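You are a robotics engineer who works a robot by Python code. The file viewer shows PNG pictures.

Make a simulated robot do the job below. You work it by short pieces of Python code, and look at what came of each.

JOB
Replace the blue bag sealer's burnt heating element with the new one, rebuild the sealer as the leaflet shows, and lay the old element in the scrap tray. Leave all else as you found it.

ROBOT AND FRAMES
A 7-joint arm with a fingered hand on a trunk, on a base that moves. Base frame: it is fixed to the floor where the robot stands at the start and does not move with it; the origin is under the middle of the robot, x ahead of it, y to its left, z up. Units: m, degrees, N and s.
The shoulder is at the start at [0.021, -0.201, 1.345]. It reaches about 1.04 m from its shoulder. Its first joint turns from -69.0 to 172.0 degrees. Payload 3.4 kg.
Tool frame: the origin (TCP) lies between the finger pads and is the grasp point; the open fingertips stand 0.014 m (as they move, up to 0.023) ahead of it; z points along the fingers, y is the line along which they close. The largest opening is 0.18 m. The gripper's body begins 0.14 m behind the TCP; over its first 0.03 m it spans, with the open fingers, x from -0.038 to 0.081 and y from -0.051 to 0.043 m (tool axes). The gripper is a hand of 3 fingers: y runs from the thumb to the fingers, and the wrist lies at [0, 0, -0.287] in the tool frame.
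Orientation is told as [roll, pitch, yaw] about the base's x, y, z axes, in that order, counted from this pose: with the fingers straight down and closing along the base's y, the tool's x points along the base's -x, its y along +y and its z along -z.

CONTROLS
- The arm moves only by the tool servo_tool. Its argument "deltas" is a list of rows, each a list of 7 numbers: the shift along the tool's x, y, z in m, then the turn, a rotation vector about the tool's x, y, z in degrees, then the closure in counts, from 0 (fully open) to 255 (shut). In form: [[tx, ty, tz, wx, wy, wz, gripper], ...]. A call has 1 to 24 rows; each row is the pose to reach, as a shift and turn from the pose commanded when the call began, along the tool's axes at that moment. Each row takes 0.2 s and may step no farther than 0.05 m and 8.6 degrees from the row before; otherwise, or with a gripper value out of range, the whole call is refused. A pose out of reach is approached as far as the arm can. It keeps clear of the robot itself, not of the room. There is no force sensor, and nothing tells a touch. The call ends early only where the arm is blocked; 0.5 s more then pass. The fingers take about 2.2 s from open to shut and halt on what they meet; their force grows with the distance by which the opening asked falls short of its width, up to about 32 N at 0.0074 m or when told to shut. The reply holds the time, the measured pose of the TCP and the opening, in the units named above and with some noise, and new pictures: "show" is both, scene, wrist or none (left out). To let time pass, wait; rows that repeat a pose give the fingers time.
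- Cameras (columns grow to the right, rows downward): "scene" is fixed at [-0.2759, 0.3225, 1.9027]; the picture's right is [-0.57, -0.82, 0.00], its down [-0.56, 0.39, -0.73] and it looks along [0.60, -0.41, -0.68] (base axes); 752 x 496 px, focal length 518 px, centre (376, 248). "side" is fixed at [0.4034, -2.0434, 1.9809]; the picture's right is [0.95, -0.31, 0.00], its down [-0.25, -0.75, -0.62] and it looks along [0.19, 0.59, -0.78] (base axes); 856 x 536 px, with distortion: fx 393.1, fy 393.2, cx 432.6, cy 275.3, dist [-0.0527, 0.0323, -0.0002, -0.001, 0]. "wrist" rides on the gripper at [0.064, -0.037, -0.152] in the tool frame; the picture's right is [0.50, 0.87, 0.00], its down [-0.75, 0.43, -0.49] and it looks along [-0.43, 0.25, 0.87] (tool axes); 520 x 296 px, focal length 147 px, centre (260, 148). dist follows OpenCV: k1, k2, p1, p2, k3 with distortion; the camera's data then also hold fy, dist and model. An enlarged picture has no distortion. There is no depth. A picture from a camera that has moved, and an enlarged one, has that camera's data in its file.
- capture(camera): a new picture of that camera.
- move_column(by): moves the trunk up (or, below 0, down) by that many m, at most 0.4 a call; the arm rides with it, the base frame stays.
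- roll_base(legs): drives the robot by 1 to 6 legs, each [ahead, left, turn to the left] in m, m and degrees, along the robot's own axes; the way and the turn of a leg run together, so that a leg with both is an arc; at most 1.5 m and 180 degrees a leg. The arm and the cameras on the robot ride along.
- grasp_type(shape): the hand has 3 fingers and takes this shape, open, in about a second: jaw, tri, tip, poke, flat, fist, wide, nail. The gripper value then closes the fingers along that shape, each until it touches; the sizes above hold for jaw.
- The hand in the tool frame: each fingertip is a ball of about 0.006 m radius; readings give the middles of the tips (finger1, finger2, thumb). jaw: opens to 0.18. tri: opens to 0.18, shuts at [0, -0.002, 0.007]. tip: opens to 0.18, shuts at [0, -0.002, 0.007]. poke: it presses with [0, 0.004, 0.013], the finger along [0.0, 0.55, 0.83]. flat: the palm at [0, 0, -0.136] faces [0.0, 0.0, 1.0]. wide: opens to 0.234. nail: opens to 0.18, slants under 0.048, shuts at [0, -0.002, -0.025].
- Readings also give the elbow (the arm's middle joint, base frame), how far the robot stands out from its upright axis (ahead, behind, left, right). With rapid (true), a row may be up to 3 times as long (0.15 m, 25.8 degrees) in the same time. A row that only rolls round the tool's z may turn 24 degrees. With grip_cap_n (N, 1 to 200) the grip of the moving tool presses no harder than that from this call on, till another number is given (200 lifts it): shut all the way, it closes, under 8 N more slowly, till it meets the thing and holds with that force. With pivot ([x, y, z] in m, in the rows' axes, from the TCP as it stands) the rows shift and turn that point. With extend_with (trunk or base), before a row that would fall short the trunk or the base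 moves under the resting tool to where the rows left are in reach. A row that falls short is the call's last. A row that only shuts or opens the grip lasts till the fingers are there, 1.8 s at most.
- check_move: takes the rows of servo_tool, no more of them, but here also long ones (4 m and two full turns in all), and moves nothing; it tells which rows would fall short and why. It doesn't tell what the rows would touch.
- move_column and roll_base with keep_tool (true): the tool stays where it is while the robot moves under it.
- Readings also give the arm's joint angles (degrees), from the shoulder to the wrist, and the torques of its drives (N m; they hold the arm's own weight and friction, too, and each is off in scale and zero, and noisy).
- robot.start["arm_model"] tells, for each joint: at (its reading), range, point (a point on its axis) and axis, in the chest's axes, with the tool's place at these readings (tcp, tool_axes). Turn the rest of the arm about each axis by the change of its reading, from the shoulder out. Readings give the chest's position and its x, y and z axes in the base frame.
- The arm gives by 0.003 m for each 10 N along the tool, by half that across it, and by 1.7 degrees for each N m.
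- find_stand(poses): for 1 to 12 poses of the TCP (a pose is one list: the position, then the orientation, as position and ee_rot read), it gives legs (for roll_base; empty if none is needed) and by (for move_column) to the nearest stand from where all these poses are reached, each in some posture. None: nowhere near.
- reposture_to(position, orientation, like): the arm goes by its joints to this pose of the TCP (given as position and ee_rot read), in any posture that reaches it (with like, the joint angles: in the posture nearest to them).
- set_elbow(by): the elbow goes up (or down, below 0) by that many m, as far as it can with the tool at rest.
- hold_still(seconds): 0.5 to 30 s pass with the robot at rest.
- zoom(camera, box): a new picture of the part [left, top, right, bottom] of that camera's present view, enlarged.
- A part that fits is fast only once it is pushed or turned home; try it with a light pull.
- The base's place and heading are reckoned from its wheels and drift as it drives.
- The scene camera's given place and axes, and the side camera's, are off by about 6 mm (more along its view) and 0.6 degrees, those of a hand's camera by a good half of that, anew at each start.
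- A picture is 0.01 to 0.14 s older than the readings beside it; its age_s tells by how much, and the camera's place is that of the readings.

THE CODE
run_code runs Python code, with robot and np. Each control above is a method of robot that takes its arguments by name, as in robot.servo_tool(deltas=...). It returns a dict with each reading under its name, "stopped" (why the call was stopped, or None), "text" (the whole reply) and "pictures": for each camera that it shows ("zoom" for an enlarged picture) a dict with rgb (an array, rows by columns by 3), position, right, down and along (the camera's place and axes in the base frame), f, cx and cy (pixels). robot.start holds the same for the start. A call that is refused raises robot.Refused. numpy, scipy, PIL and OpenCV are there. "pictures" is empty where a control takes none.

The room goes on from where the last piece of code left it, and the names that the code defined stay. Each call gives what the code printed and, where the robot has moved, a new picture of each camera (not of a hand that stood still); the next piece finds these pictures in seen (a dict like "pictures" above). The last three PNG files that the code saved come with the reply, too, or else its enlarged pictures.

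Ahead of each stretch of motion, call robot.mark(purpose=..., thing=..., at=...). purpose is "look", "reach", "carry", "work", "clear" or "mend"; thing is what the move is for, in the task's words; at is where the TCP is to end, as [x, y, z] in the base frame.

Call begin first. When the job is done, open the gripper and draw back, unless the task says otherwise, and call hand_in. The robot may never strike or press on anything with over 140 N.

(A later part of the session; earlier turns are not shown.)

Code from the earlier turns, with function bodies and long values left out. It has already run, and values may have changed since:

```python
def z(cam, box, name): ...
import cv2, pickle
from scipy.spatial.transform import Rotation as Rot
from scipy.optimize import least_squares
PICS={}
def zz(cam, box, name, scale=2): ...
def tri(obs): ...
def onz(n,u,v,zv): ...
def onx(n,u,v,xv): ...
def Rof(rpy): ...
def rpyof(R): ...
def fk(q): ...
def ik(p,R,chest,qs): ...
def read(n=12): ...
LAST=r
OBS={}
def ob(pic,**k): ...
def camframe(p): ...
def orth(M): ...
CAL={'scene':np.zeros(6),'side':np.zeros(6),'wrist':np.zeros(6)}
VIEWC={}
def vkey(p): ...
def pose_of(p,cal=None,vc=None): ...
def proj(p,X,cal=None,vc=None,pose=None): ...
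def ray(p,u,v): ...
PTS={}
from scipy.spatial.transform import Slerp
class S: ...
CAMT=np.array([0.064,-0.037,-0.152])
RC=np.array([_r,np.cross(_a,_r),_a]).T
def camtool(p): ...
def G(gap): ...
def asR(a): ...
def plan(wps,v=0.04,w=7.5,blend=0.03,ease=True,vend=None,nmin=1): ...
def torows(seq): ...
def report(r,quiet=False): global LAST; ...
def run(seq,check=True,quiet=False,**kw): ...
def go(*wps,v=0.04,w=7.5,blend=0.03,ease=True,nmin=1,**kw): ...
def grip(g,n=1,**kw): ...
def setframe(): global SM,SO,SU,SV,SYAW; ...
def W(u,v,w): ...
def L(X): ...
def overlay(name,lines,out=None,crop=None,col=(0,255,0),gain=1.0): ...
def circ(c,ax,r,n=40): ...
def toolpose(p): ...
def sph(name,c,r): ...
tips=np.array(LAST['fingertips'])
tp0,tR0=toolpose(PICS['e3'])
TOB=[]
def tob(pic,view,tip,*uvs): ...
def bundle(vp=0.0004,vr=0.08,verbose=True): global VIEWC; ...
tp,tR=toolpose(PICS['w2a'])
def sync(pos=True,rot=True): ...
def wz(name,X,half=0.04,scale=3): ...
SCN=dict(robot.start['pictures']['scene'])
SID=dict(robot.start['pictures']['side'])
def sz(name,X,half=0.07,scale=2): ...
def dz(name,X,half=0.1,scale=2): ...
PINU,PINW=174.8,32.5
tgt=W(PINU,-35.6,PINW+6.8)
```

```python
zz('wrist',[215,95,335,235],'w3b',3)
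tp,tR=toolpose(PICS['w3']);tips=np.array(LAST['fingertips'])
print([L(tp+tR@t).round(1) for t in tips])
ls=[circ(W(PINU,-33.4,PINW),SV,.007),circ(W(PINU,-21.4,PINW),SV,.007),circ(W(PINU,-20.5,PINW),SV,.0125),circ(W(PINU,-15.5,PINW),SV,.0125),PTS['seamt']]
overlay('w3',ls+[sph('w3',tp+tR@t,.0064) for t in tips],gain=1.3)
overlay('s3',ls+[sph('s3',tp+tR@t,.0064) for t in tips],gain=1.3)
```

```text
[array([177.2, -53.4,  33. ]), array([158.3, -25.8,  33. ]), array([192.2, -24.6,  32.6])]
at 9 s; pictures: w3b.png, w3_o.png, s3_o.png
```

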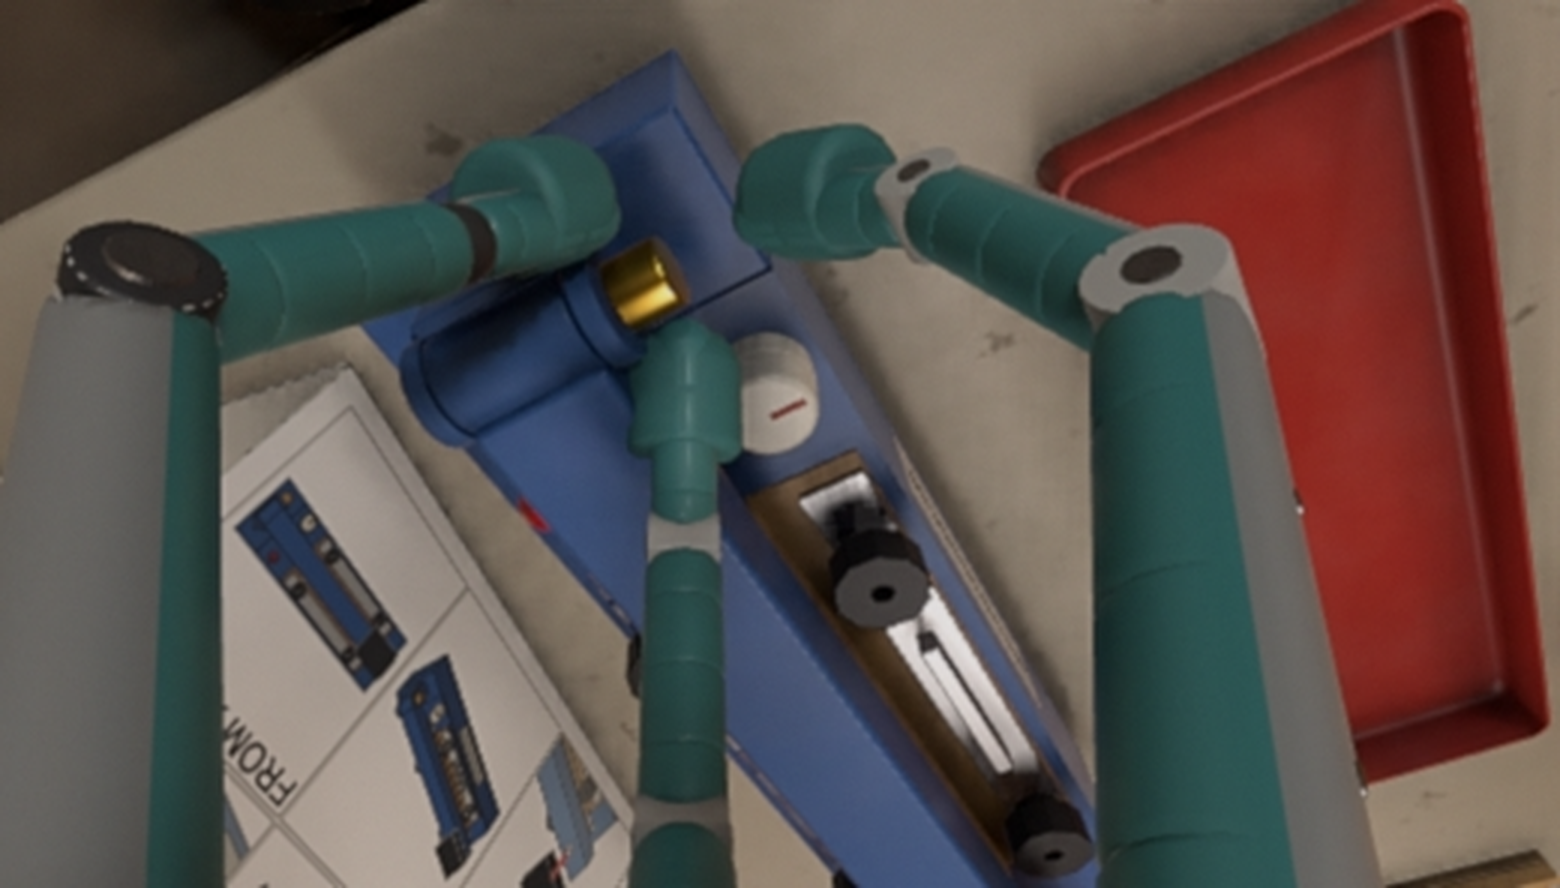

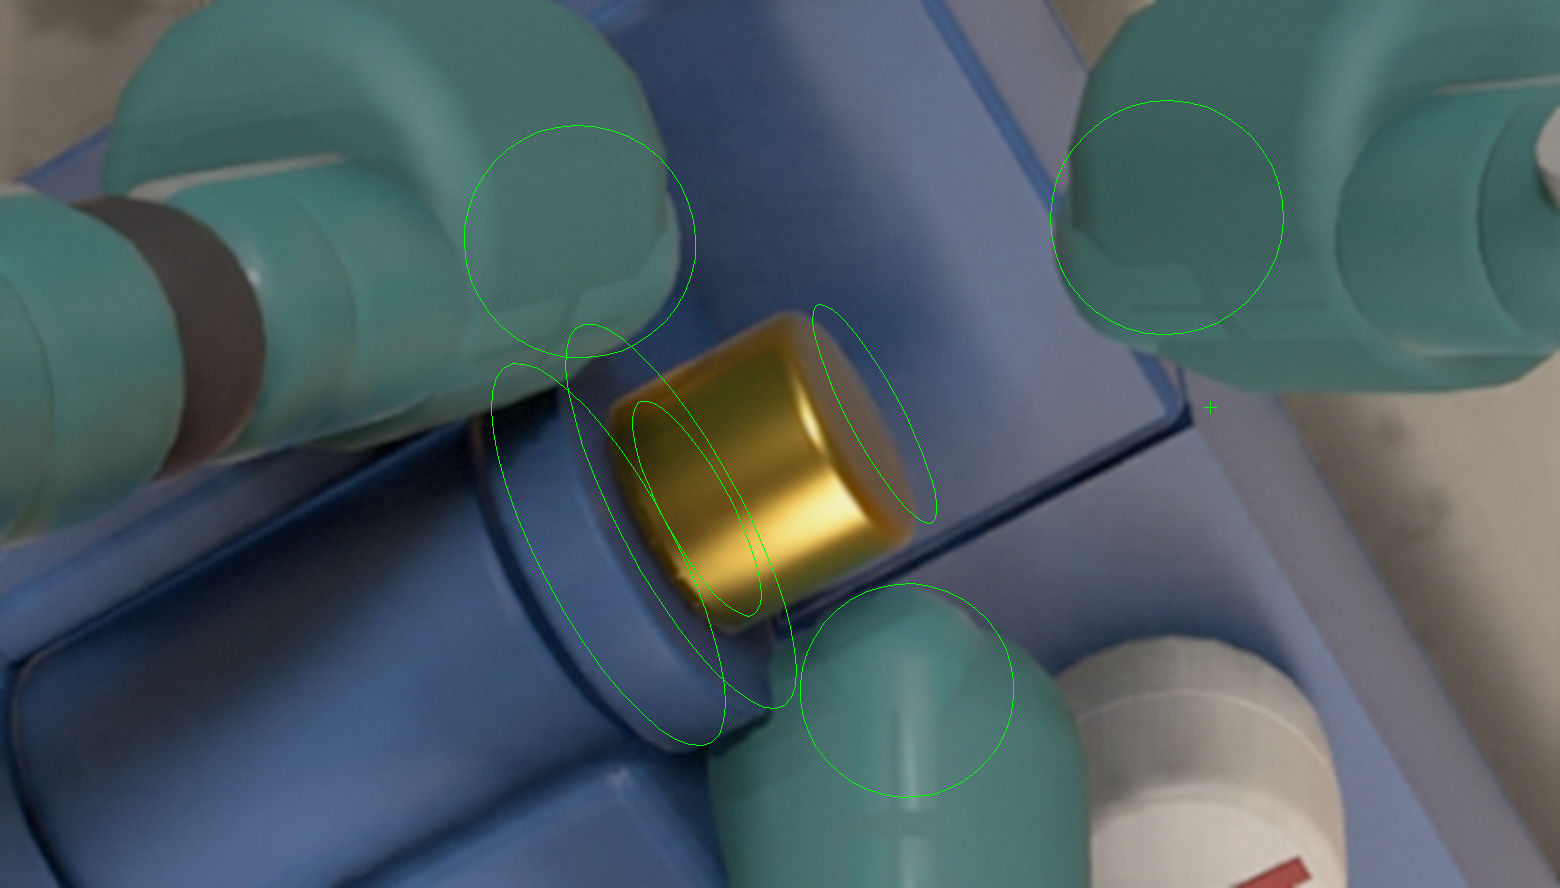

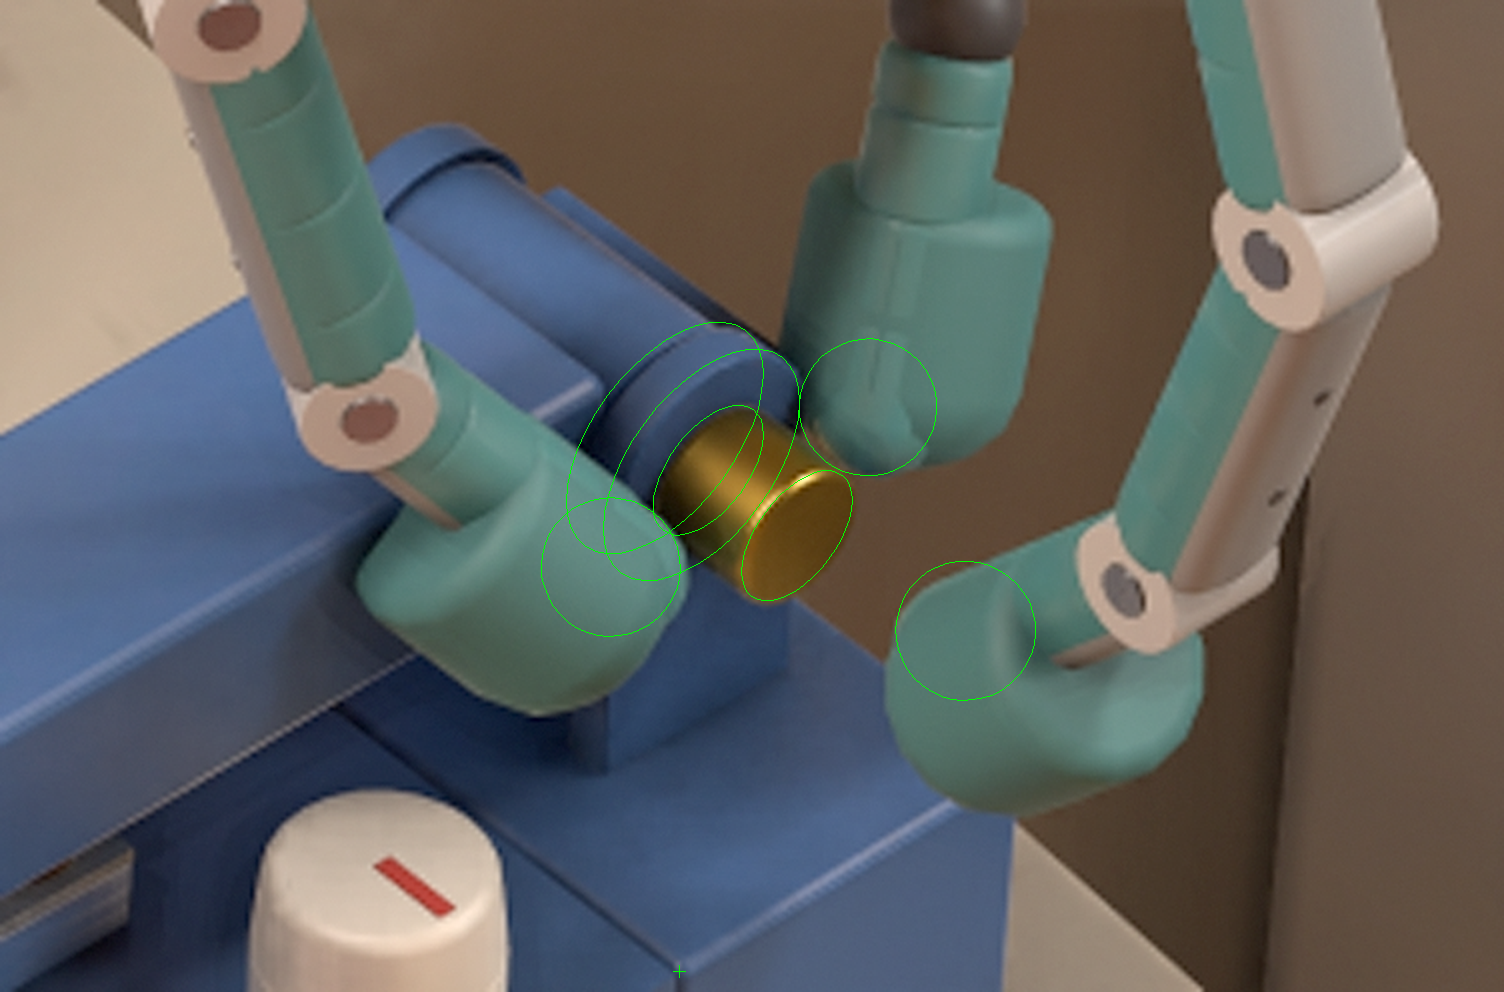

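```python
ob('w3b',cFRt=(675,107),cFRb=(672,50),seamt=(773,267),dialm=(788,409),nFR=(882,593),nFL=(1053,855),covFR=(858,449))
ob('w3',seamt=(1190,421),pinend=(853,427))
tob('w3','w3',tips[2],(680,250),(660,312),(620,345))
tob('w3','w3',tips[0],(1056,240),(1075,305))
tob('w3','w3',tips[1],(905,588),(850,603),(960,612))
tob('s3','w3',tips[1],(689,572),(675,535))
tob('s3','w3',tips[2],(880,475),(835,455))
tob('s3','w3',tips[0],(905,605),(945,578))
_src=None
def bundle(vp=0.001,vr=0.12,verbose=True):
    global VIEWC
    names={}
    for (pic,n) in OBS: names.setdefault(n,set()).add(vkey(PICS[pic]))
    names=[n for n,s in names.items() if len(s)>1]
    ob_=[(pic,n,np.array(uv,float)) for (pic,n),uv in OBS.items() if n in names]
    views=sorted({vkey(PICS[pic]) for pic,n,uv in ob_ if PICS[pic]['cam']=='wrist'})
    X0=np.array([PTS[n] if n in PTS else tri([(pic,*uv) for pic,m,uv in ob_ if m==n])[0] for n in names])
    x0=np.r_[CAL['scene'],CAL['side'],CAL['wrist'],np.concatenate([VIEWC.get(v,np.zeros(6)) for v in views]),X0.ravel()]
    pics=sorted({o[0] for o in ob_}); idx={pic:[i for i,o in enumerate(ob_) if o[0]==pic] for pic in pics}
    ni=np.array([names.index(o[1]) for o in ob_]);UV=np.array([o[2] for o in ob_])
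    def un(x):
        cal={'scene':x[:6],'side':x[6:12],'wrist':x[12:18]}
        vc={v:x[18+6*i:24+6*i] for i,v in enumerate(views)}
        return cal,vc,x[18+6*len(views):].reshape(-1,3)
    sf=np.r_[[.008]*3,[np.radians(.6)]*3];sw=np.r_[[.003]*3,[np.radians(.35)]*3];sv=np.r_[[vp]*3,[np.radians(vr)]*3]
    VK={n:vkey(PICS[n]) for n in set(pics)|{t[0] for t in TOB}|{t[1] for t in TOB}}
    def f(x):
        cal,vc,X=un(x);r=np.zeros_like(UV);po={}
        def PO(pic):
            k=VK[pic]
            if k not in po: po[k]=pose_of(PICS[pic],cal,vc)
            return po[k]
        for pic in pics:
            i=idx[pic]; r[i]=(proj(pic,X[ni[i]],pose=PO(pic))-UV[i])/2.0
        rt=[];tpz={}
        for pic,view,tip,(u,v) in TOB:
            if view not in tpz:
                o,R=pose_of(PICS[view],{'wrist':np.zeros(6)},vc);Rt=R@RC.T;tpz[view]=(o-Rt@CAMT,Rt)
            c=tpz[view][0]+tpz[view][1]@tip;p=PICS[pic];o,R=PO(pic);s=p['scale']
            d=R@np.array([(u/s-p['cx'])/p['f'],(v/s-p['cy'])/p['f'],1]);d/=np.linalg.norm(d);e=c-o
            rt.append((np.sqrt(e@e-(e@d)**2)-.0063)/.0007)
        return np.r_[r.ravel(),rt,cal['scene']/sf,cal['side']/sf,cal['wrist']/sw,np.concatenate([vc[v]/sv for v in views])]
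    s=least_squares(f,x0,loss='soft_l1',f_scale=2,x_scale=1e-3,max_nfev=25)
    cal,vc,X=un(s.x);CAL.update(cal);VIEWC.update(vc)
    for n,x in zip(names,X): PTS[n]=x
    r=s.fun[:UV.size].reshape(-1,2)*2.0
    C=np.linalg.inv(s.jac.T@s.jac);sd=np.sqrt(np.diag(C))
    if verbose:
        print('rms px',np.sqrt((r**2).mean()).round(2),'outl',[(o[0],o[1],e.round(0)) for o,e in zip(ob_,r) if np.linalg.norm(e)>6])
        print('tips mm',(s.fun[UV.size:UV.size+len(TOB)]*.7).round(1))
        for i,k in enumerate(cal): print(k,(cal[k][:3]*1000).round(1),np.degrees(cal[k][3:]).round(2),'sd',(sd[6*i:6*i+3]*1000).round(1))
        print('views',[(vc[v][:3]*1000).round(1).tolist()+np.degrees(vc[v][3:]).round(2).tolist() for v in views])
        print('pt sd',(sd[18+6*len(views):][:3]*1000).round(2))
bundle();setframe();print(SO,SYAW)
for n in PTS:
    if PTS[n][1]<0: print(n,PTS[n],L(PTS[n]).round(1))
tp,tR=toolpose(PICS['w3']);print(tp,L(tp),rpyof(tR),[L(tp+tR@t).round(1) for t in tips])
for n in ('w1a','w2a','w3'): print(n,toolpose(PICS[n])[0],camtool(PICS[n])[0])
print([ (l[0],l[2]) for l in S.log])
```

```text
rms px 0.85 outl []
tips mm [ 0.2  0.4  0.6 -0.3 -0.2  0.5  0.6  0.   0.1 -0.1  0.2  0.5  0.3  0.5  0.1 -0.4 -0.5 -0.3 -0.2 -0.3  0.4  0.1 -0.  -0.3 -0.1 -0.3 -0.5 -0.5  0.9 -0.2]
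scene [-1.4  4.4  1. ] [-0.08  0.16  0.12] sd [5.1 5.9 4.9]
side [ 1.7 -3.2  0.3] [-0.12  0.02 -0.2 ] sd [6.1 5.7 7. ]
wrist [ 1.   0.3 -3. ] [-0.11  0.16  0.26] sd [0.7 0.7 0.7]
views [[-0.4, -0.1, 0.3, 0.03, 0.02, -0.06], [1.0, -0.1, -0.2, 0.05, -0.07, 0.02], [-0.5, 0.2, -0.1, -0.05, 0.04, 0.01]]
pt sd [0.99 0.94 1.12]
[ 0.5801 -0.2093  0.8858] 5.546089877043721
nFL [ 0.5435 -0.1477  0.9069] [-64.9 -30.5  21.1]
nFR [ 0.556  -0.2768  0.9066] [ 64.9 -30.5  20.9]
cFLt [ 0.5227 -0.0847  0.8859] [-129.6  -45.2    0.1]
cBLt [ 0.6134 -0.0764  0.8859] [-129.1   46.     0.1]
cFLb [ 0.5227 -0.0854  0.8368] [-128.9  -45.2  -49. ]
labLt [ 0.5302 -0.1688  0.875 ] [-45.2 -45.8 -10.8]
labLb [ 0.53  -0.169  0.847] [-44.9 -46.  -38.8]
labRt [ 0.5408 -0.2784  0.8746] [ 64.9 -45.8 -11.2]
labRb [ 0.5405 -0.2782  0.8468] [ 64.8 -46.1 -39. ]
covFL [ 0.5306 -0.1189  0.8875] [-94.8 -40.5   1.7]
covFR [ 0.5488 -0.3074  0.8874] [ 94.6 -40.7   1.6]
cFRt [ 0.5541 -0.4067  0.8857] [193.9 -45.   -0.1]
cFRb [ 0.5542 -0.407   0.8357] [194.3 -45.  -50.1]
seamt [ 0.5494 -0.3633  0.8864] [150.3 -45.5   0.6]
dialm [ 0.5575 -0.3378  0.9045] [125.7 -35.   18.8]
pinend [ 0.5638 -0.3863  0.9182] [174.6 -33.4  32.4]
nBL [ 0.6042 -0.1455  0.9094] [-61.2  30.1  23.6]
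[ 0.5618 -0.3881  0.9259] [176.119  -35.5355  40.1503] [ 0.1268 -0.2197 35.4648] [array([177.1, -54.7,  33.2]), array([158.2, -27.1,  33.1]), array([192.1, -25.9,  32.7])]
w1a [ 0.4625 -0.2354  1.0129] [ 0.463  -0.2353  1.0126]
w2a [ 0.5583 -0.3869  0.9677] [ 0.5571 -0.3869  0.9678]
w3 [ 0.5618 -0.3881  0.9259] [ 0.5625 -0.3881  0.9261]
[(array([ 0.56 , -0.388,  0.965]), array([ 0.5583, -0.3849,  0.969 ])), (array([ 0.561 , -0.3868,  0.9254]), array([ 0.5623, -0.3862,  0.9257]))]
at 9 s; pictures: none, as the robot has not moved
```

```python
def D(u,v,w): return SM@np.array([u,v,w])/1000
robot.mark(purpose='reach',thing='hinge pin',at=(S.p+D(-1,0,-.7)).tolist())
p1=S.p+D(-1.1,-0.2,-0.7)
run([(p1,S.R,G(0.023)),(p1,S.R,G(0.012))],check=False)
wz('w4',W(PINU,-28,PINW),0.045);sz('s4',W(PINU,-28,PINW))
```

```text
t 10.6 stop None | cmd [ 0.5607 -0.3858  0.9247] [ 0.   0.  35.4] | read-cmd [ 0.5 -1.6 -0.1] cam-cmd [-1.7 -3.1 -0.3] [-0.05  0.04  0.06]
  gap 0.0149 tips [[3.0, -4.6, 1.2], [3.1, 4.5, 2.6], [-0.1, -10.1, 3.9]] q [49.6, 68.8, -32.1, 60.3, -111.8, 97.9, 37.2] tq [14.87, 10.54, 7.62, 5.5, 2.51, -0.3, -0.11]
at 11 s; pictures: scene, wrist, side, w4.png, s4.png
```

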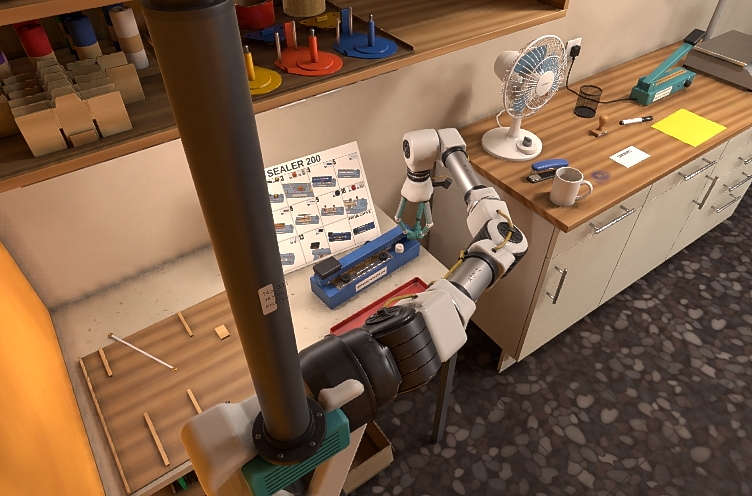

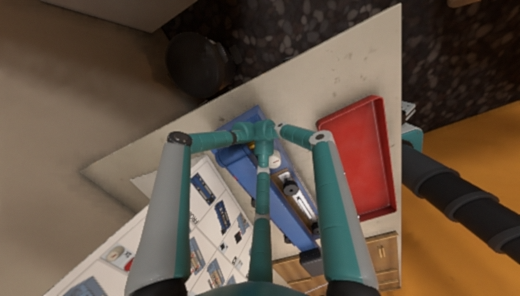

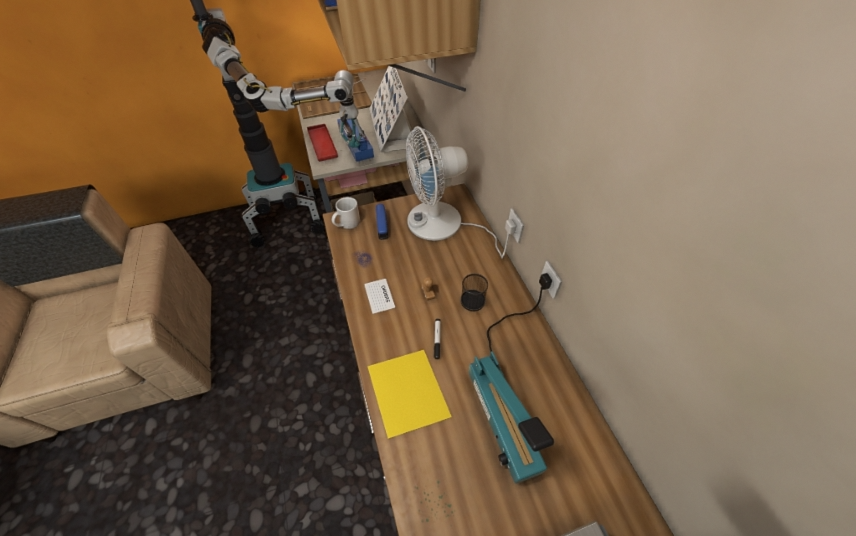

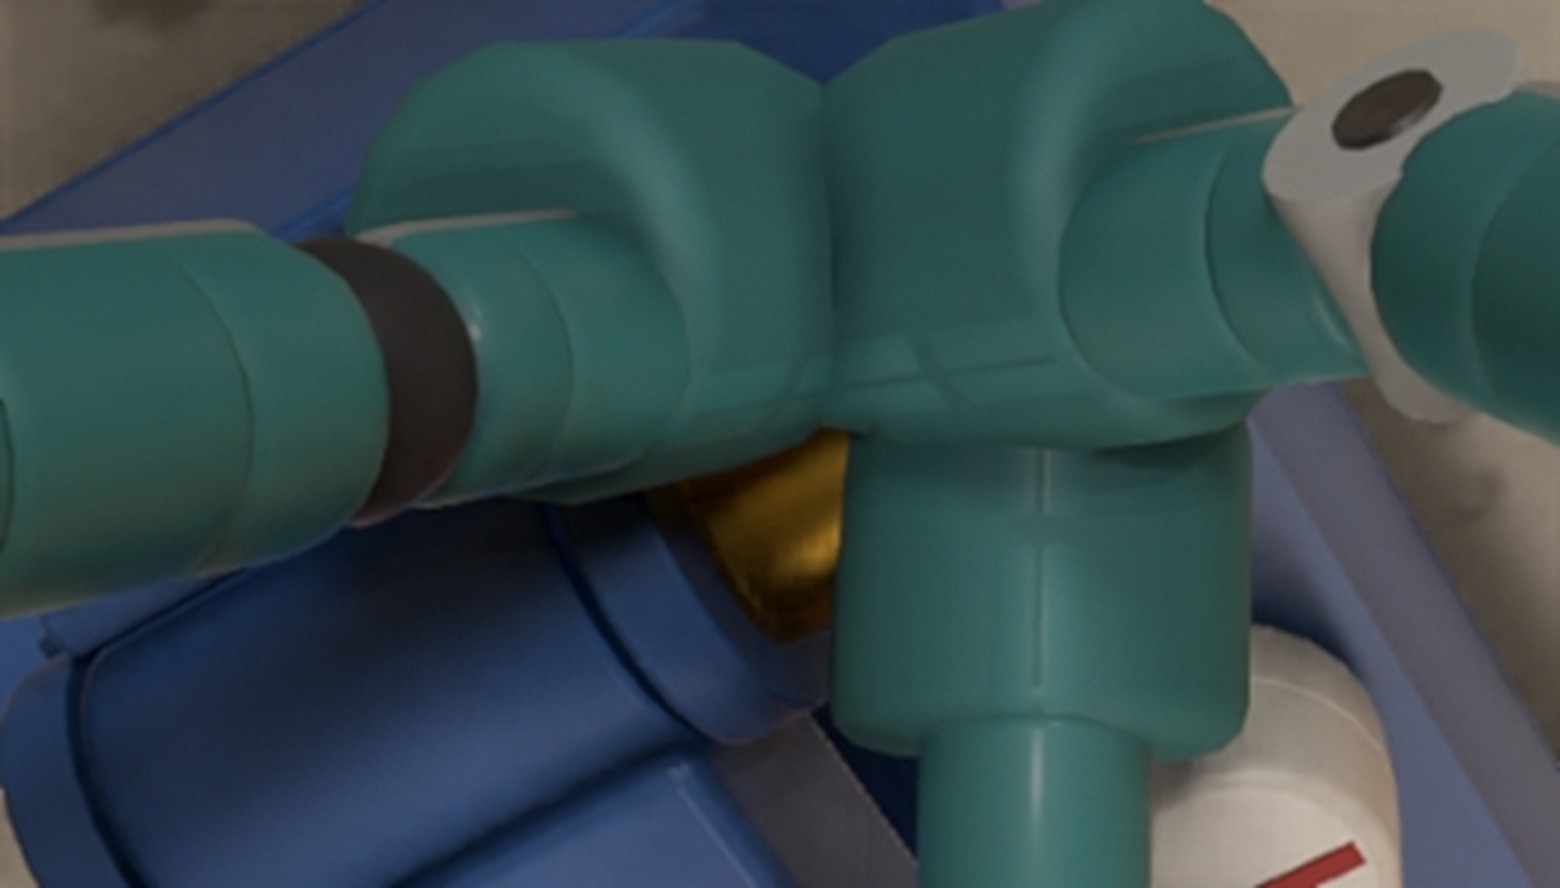

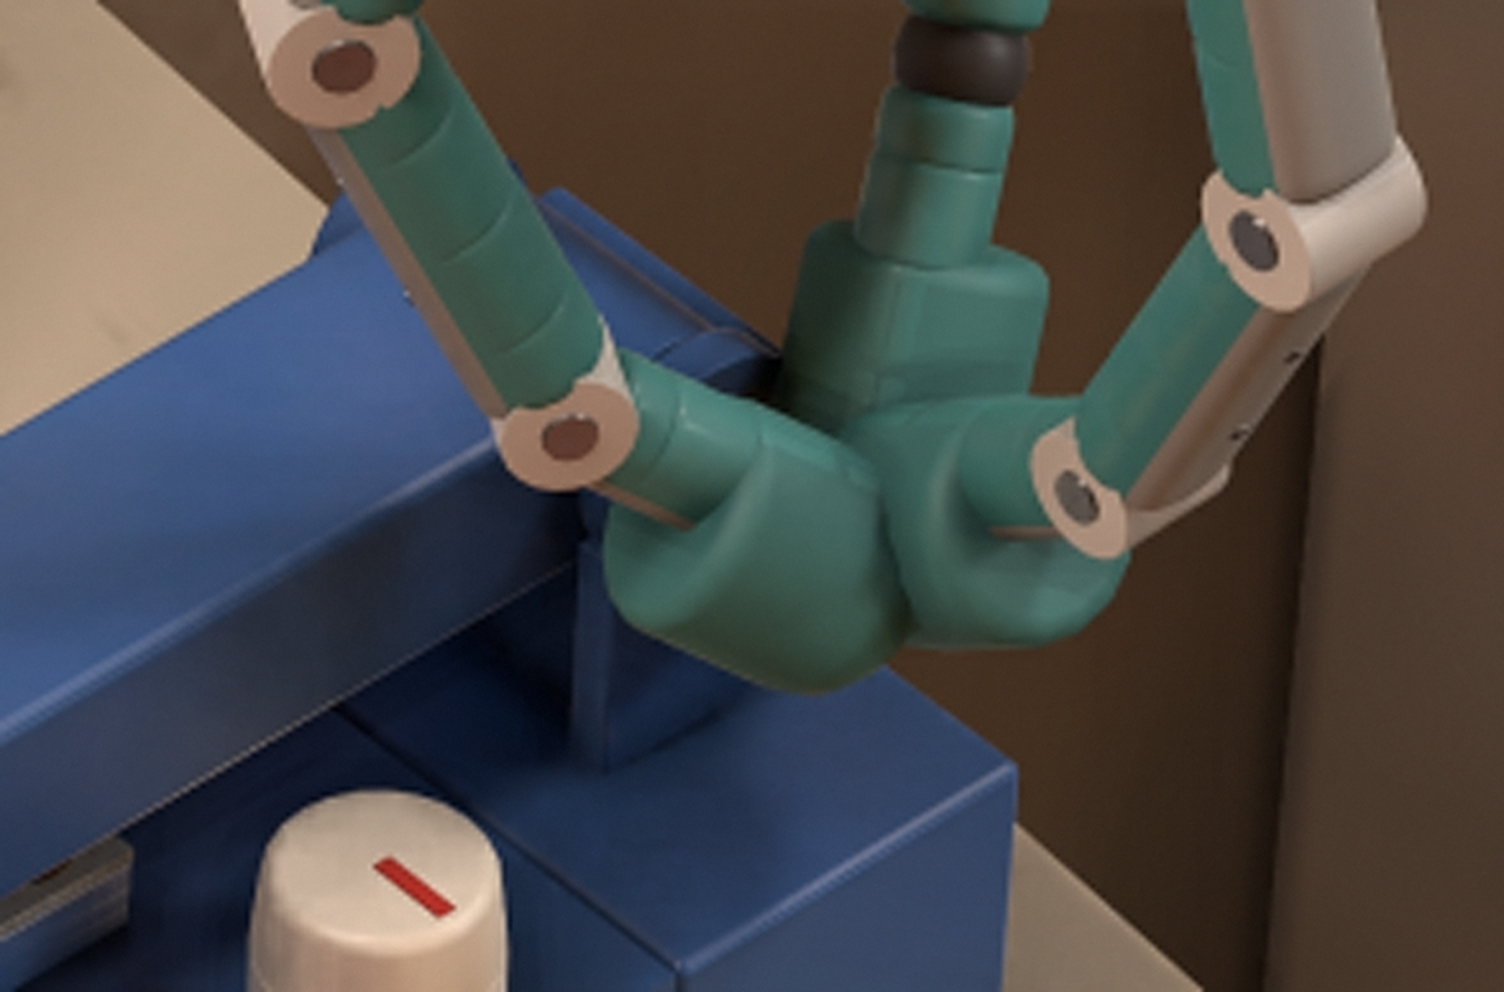

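```python
print(LAST['text'])
tp,tR=toolpose(PICS['w4']);tips=np.array(LAST['fingertips'])
print(L(tp),[L(tp+tR@t).round(1) for t in tips])
dz('d4',W(PINU,-28,PINW),0.07)
ls=[circ(W(PINU,-33.4,PINW),SV,.007),circ(W(PINU,-21.4,PINW),SV,.007),circ(W(PINU,-20.5,PINW),SV,.0125),circ(W(PINU,-15.5,PINW),SV,.0125),PTS['seamt']]
for n in ('w4','s4','d4'): overlay(n,ls+[sph(n,tp+tR@t,.0064) for t in tips],gain=1.3)
```

```text
time_s: 10.6
position: [0.5612, -0.3874, 0.9246]
ee_rot: [0.0, 0.3, 35.5]
finger_gap: 0.0149
shape: jaw
fingertips: [[0.003, -0.0046, 0.0012], [0.0031, 0.0045, 0.0026], [-0.0001, -0.0101, 0.0039]]
joint angles: [49.6, 68.8, -32.1, 60.3, -111.8, 97.9, 37.2]
joint torques: [14.87, 10.54, 7.62, 5.5, 2.51, -0.3, -0.11]
elbow: [0.2103, -0.3054, 1.1813]
joints allow a turn about the tool's z of: [140.0, -210.0]
trunk travel left (down, up): [-0.37, 0.172]
robot x, y, heading: [0.0474, 0.2512, 0.0]
stands out: [0.558, 0.276, 0.261, 0.745]
chest position: [0.0601, 0.2373, 1.2624]
chest axes: [[0.9996, 0.001, -0.0279], [-0.0008, 1.0, 0.0086], [0.0279, -0.0086, 0.9996]]
[176.64   -38.3951  38.6398] [array([182.1, -38.7,  37.4]), array([174.3, -43.3,  36. ]), array([185.3, -33.3,  34.7])]
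at 11 s; pictures: w4_o.png, s4_o.png, d4_o.png
```

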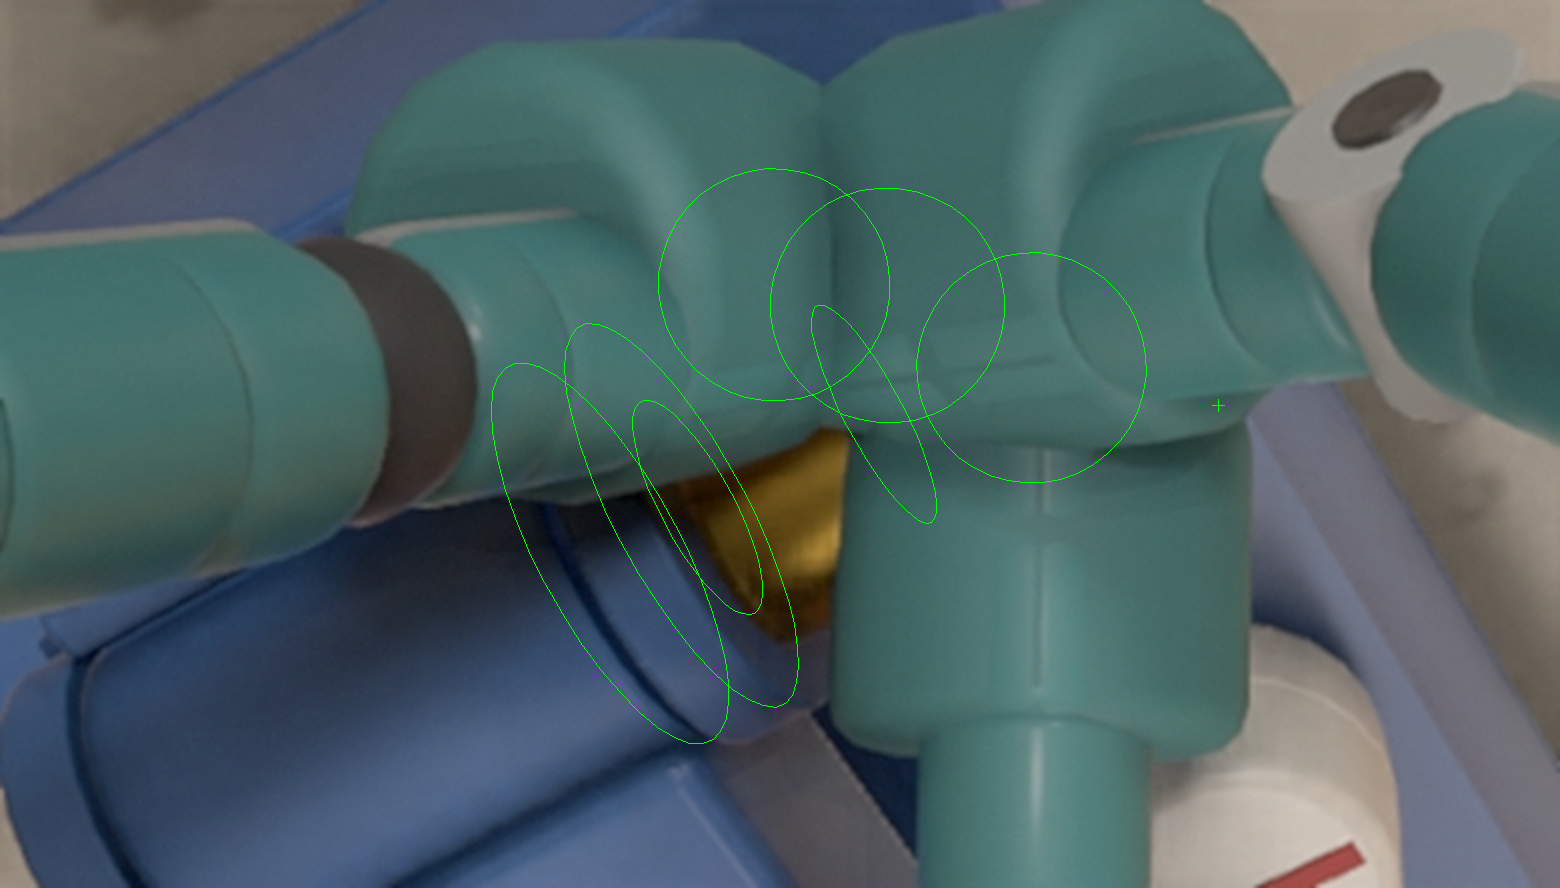

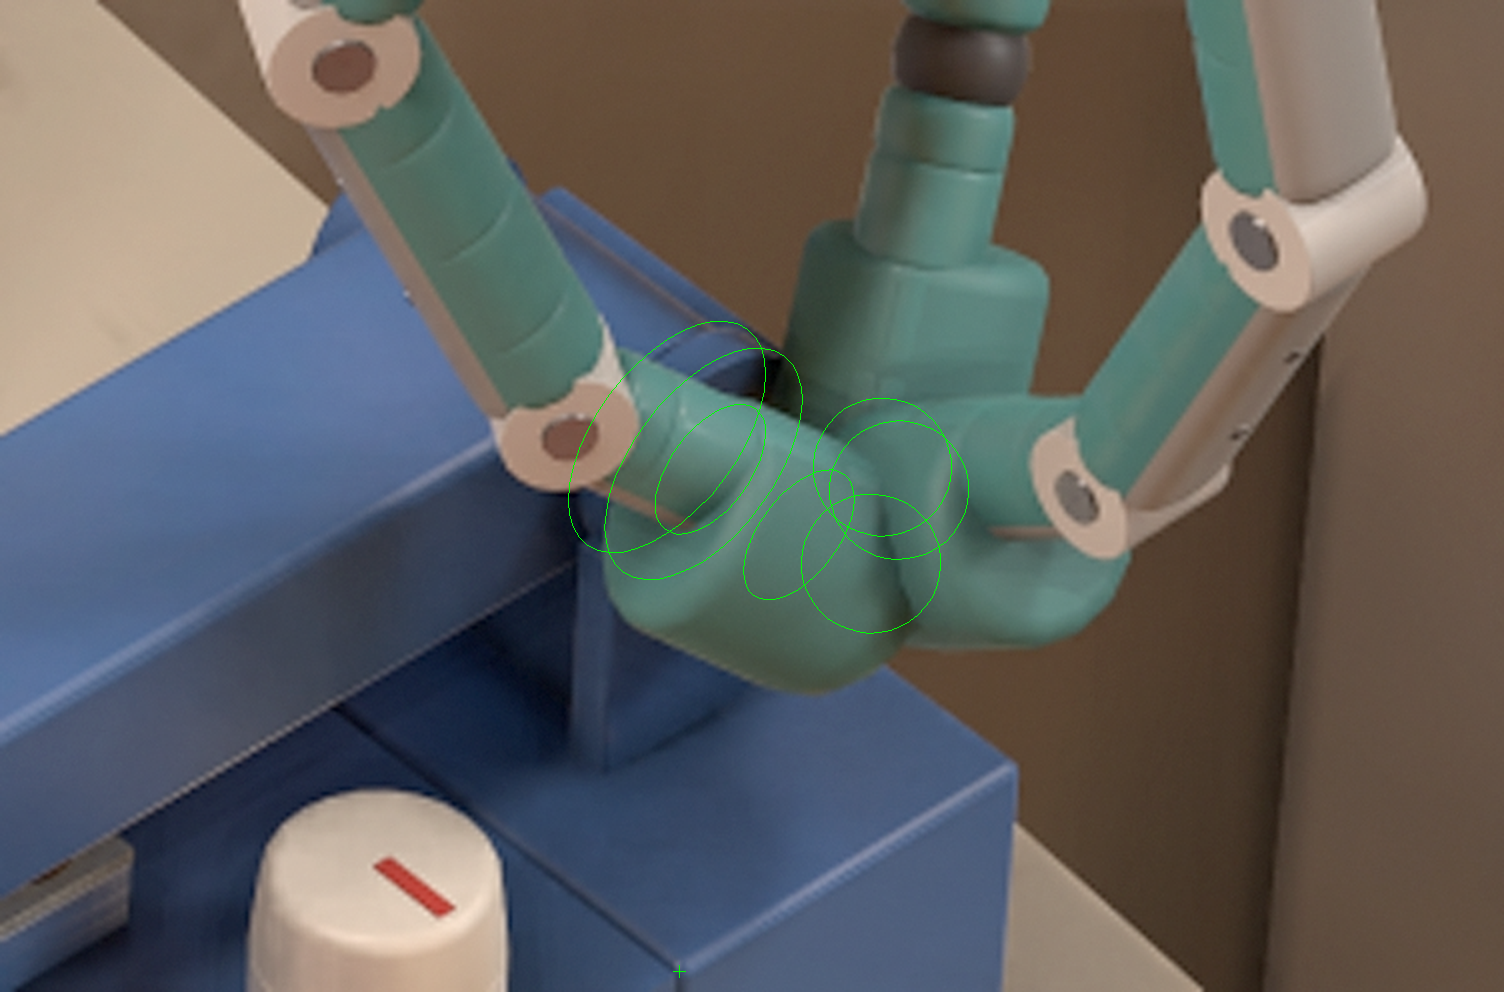

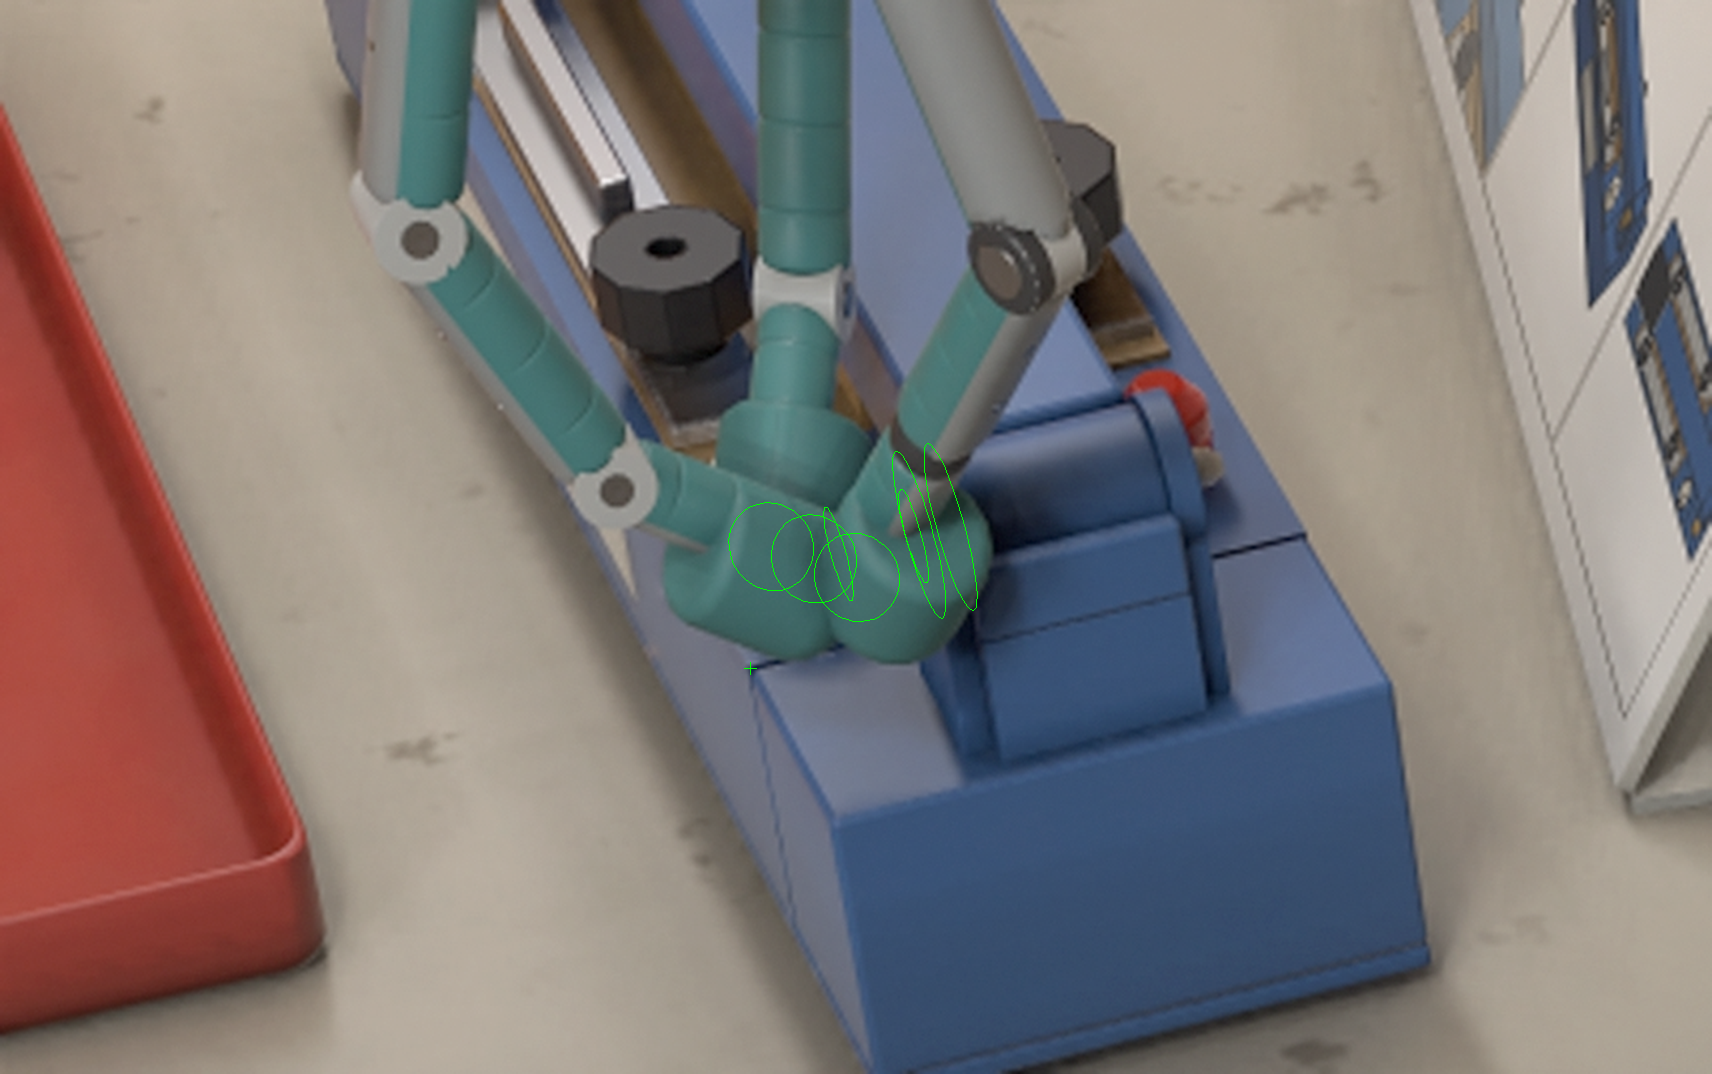

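```python
def Rtilt(psi,th,az=None):
    # top-down pose of yaw psi, then tilted so that z leans by th toward azimuth az
    az=SYAW if az is None else az
    d=np.array([np.cos(np.radians(az)),np.sin(np.radians(az)),0]);ax=np.cross([0,0,-1],d)
    return Rot.from_rotvec(ax*np.radians(th)).as_matrix()@Rof([0,0,psi])
def chk(wps):
    rows=torows([(np.array(p),asR(R),S.g) for p,R in wps]);print(robot.check_move(deltas=rows)['text'])
RA=Rtilt(SYAW+90,90);print(RA.round(2))
def fkw(q,r=None):
    r=r or LAST;C=np.array(r['chest axes']).T;c=np.array(r['chest position']);p,R,pts=fk(q)
    return C@p+c,C@R,[C@x+c for x in pts]
def ikpath(wps,n=8,q=None):
    q=np.array(LAST['joint angles']) if q is None else q;C=np.array(LAST['chest axes']).T;c=np.array(LAST['chest position'])
    p0,R0_=S.p,S.R
    for p,R in wps:
        R=asR(R);sl=Slerp([0,1],Rot.from_matrix([R0_,R]))
        for t in np.linspace(0,1,n+1)[1:]:
            q,e,el=ik(C.T@(p0+(np.array(p)-p0)*t-c),C.T@sl(t).as_matrix(),np.zeros(3),q)
        print(np.round(p,3),q.round(0),round(e,1),'elbow',(C@el+c).round(2));p0,R0_=np.array(p),R
wps=[(W(174.6,-70,45),Rtilt(SYAW+60,45)),(W(174.6,-60,32.4),RA),(W(174.6,-34,32.4),RA),(W(174.6,-95,32.4),RA),([0.43,-0.1,0.97],Rtilt(135,72,45)),([0.401,0.10,0.87],Rtilt(180,65,90))]
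ikpath(wps);chk(wps)
# net force on the hand from the torques
def jac(q):
    p,R,pts=fkw(q);J=np.zeros((6,7))
    for i in range(7):
        dq=np.array(q,float);dq[i]+=0.01;p2,R2,_=fkw(dq)
        J[:3,i]=(p2-p)/np.radians(0.01);J[3:,i]=Rot.from_matrix(R2@R.T).as_rotvec()/np.radians(0.01)
    return J
def force(i,j):
    J=jac(S.log[j][6]);dt=np.array(S.log[j][7])-np.array(S.log[i][7]);w=1/np.array([1,1,1,.6,.3,.3,.1])
    F=np.linalg.lstsq(J[:3].T*w[:,None],dt*w,rcond=None)[0];return (F@SM).round(1),(dt-J[:3].T@F).round(2)
print('force by the hand (u,v,w)',force(-2,-1))
```

```text
[[ 0.1 -0.   1. ]
 [-1.  -0.   0.1]
 [ 0.  -1.  -0. ]]
[ 0.527 -0.39   0.931] [ 63. 106. -98.  93. -32.  19. -35.] 0.0 elbow [ 0.01 -0.33  1.29]
[ 0.537 -0.389  0.918] [ 160.  147. -147.   76.  -36.   43. -109.] 0.9 elbow [-0.01 -0.18  0.96]
[ 0.563 -0.386  0.918] [ 165.  147. -147.   73.  -42.   44. -106.] 5.5 elbow [ 0.01 -0.18  0.95]
[ 0.502 -0.392  0.918] [ 154.  147. -146.   79.  -30.   44. -112.] 0.0 elbow [-0.05 -0.18  0.97]
[ 0.43 -0.1   0.97] [ 124.  133. -144.  113.  -43.   48.  -94.] 0.0 elbow [-0.12 -0.25  1.1 ]
[0.401 0.1   0.87 ] [  92.   76. -146.  112.   -5.   40. -140.] 0.0 elbow [ 0.19 -0.32  1.24]
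every row is in reach
fingertips at the last pose, as now bent (base frame): [[0.403, 0.105, 0.873], [0.403, 0.101, 0.864], [0.4, 0.109, 0.877]]
force by the hand (u,v,w) (array([-5.1,  2. ,  0.5]), array([ 0.3 , -0.14, -0.33,  0.18, -0.08,  0.03, -0.04]))
at 11 s; pictures: scene, wrist, side
```

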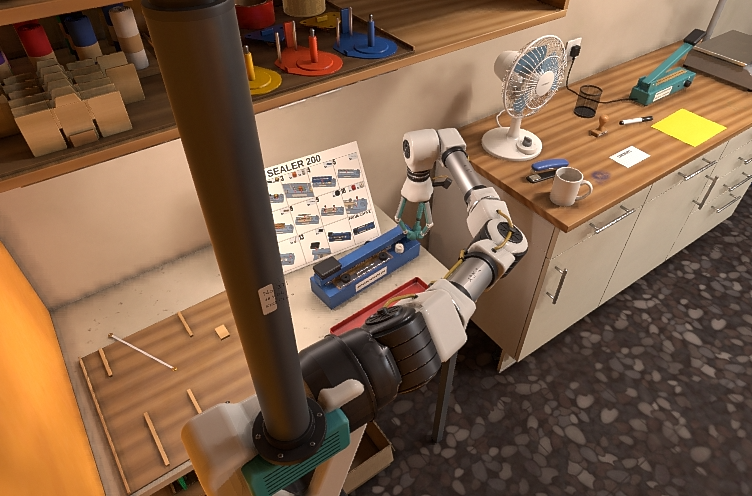

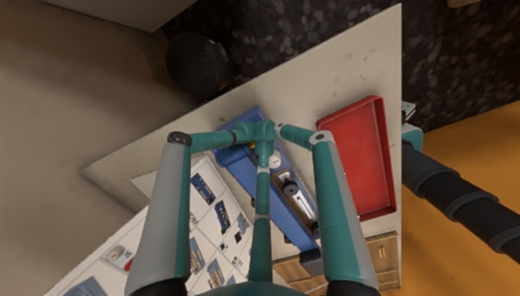

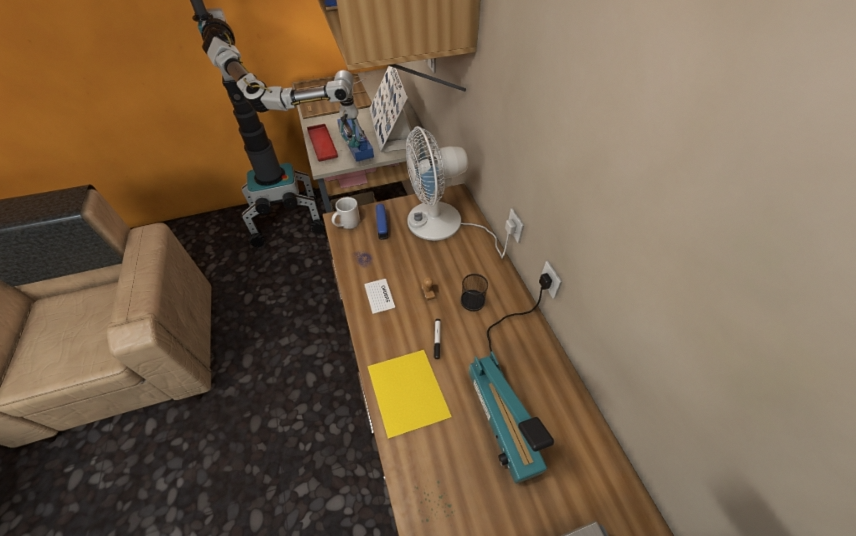

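```python
RA=Rtilt(SYAW+90,86)
robot.mark(purpose='mend',thing='hinge pin',at=W(174.6,-54,33.5).tolist())
seq=[(S.p.copy(),S.R.copy(),G(0.034))]
g0=S.g;S.g=G(0.034)
seq+=plan([(W(175,-62,50),Rtilt(SYAW+45,20)),(W(174.6,-70,42),Rtilt(SYAW+78,70)),(W(174.6,-54,33.5),RA,G(0.03))],v=0.02,w=8.3,blend=0.012)
print(len(seq))
run(seq)
print(L(S.pc),LAST['elbow'])
wz('w5',W(PINU,-33,PINW),0.06);sz('s5',W(PINU,-40,PINW));dz('d5',W(PINU,-120,PINW),0.3)
```

```text
16
t 16.2 stop None | cmd [ 0.5433 -0.3883  0.9193] [-86.    0.   95.5] | read-cmd [-0.1  1.  -0.9] cam-cmd [ 1.  -0.2 -0.3] [-0.15  0.18  0.16]
  gap 0.0314 tips [[18.7, 10.9, 7.0], [-18.3, 11.1, 7.7], [0.2, -21.5, 7.1]] q [158.4, 145.8, -146.5, 78.9, -42.3, 40.3, -102.3] tq [1.06, -15.38, 6.73, 7.32, 0.47, 0.14, -0.05]
[174.8859 -53.0035  33.1749] [-0.018, -0.1832, 0.9727]
at 16 s; pictures: scene, wrist, side, w5.png, s5.png, d5.png
```

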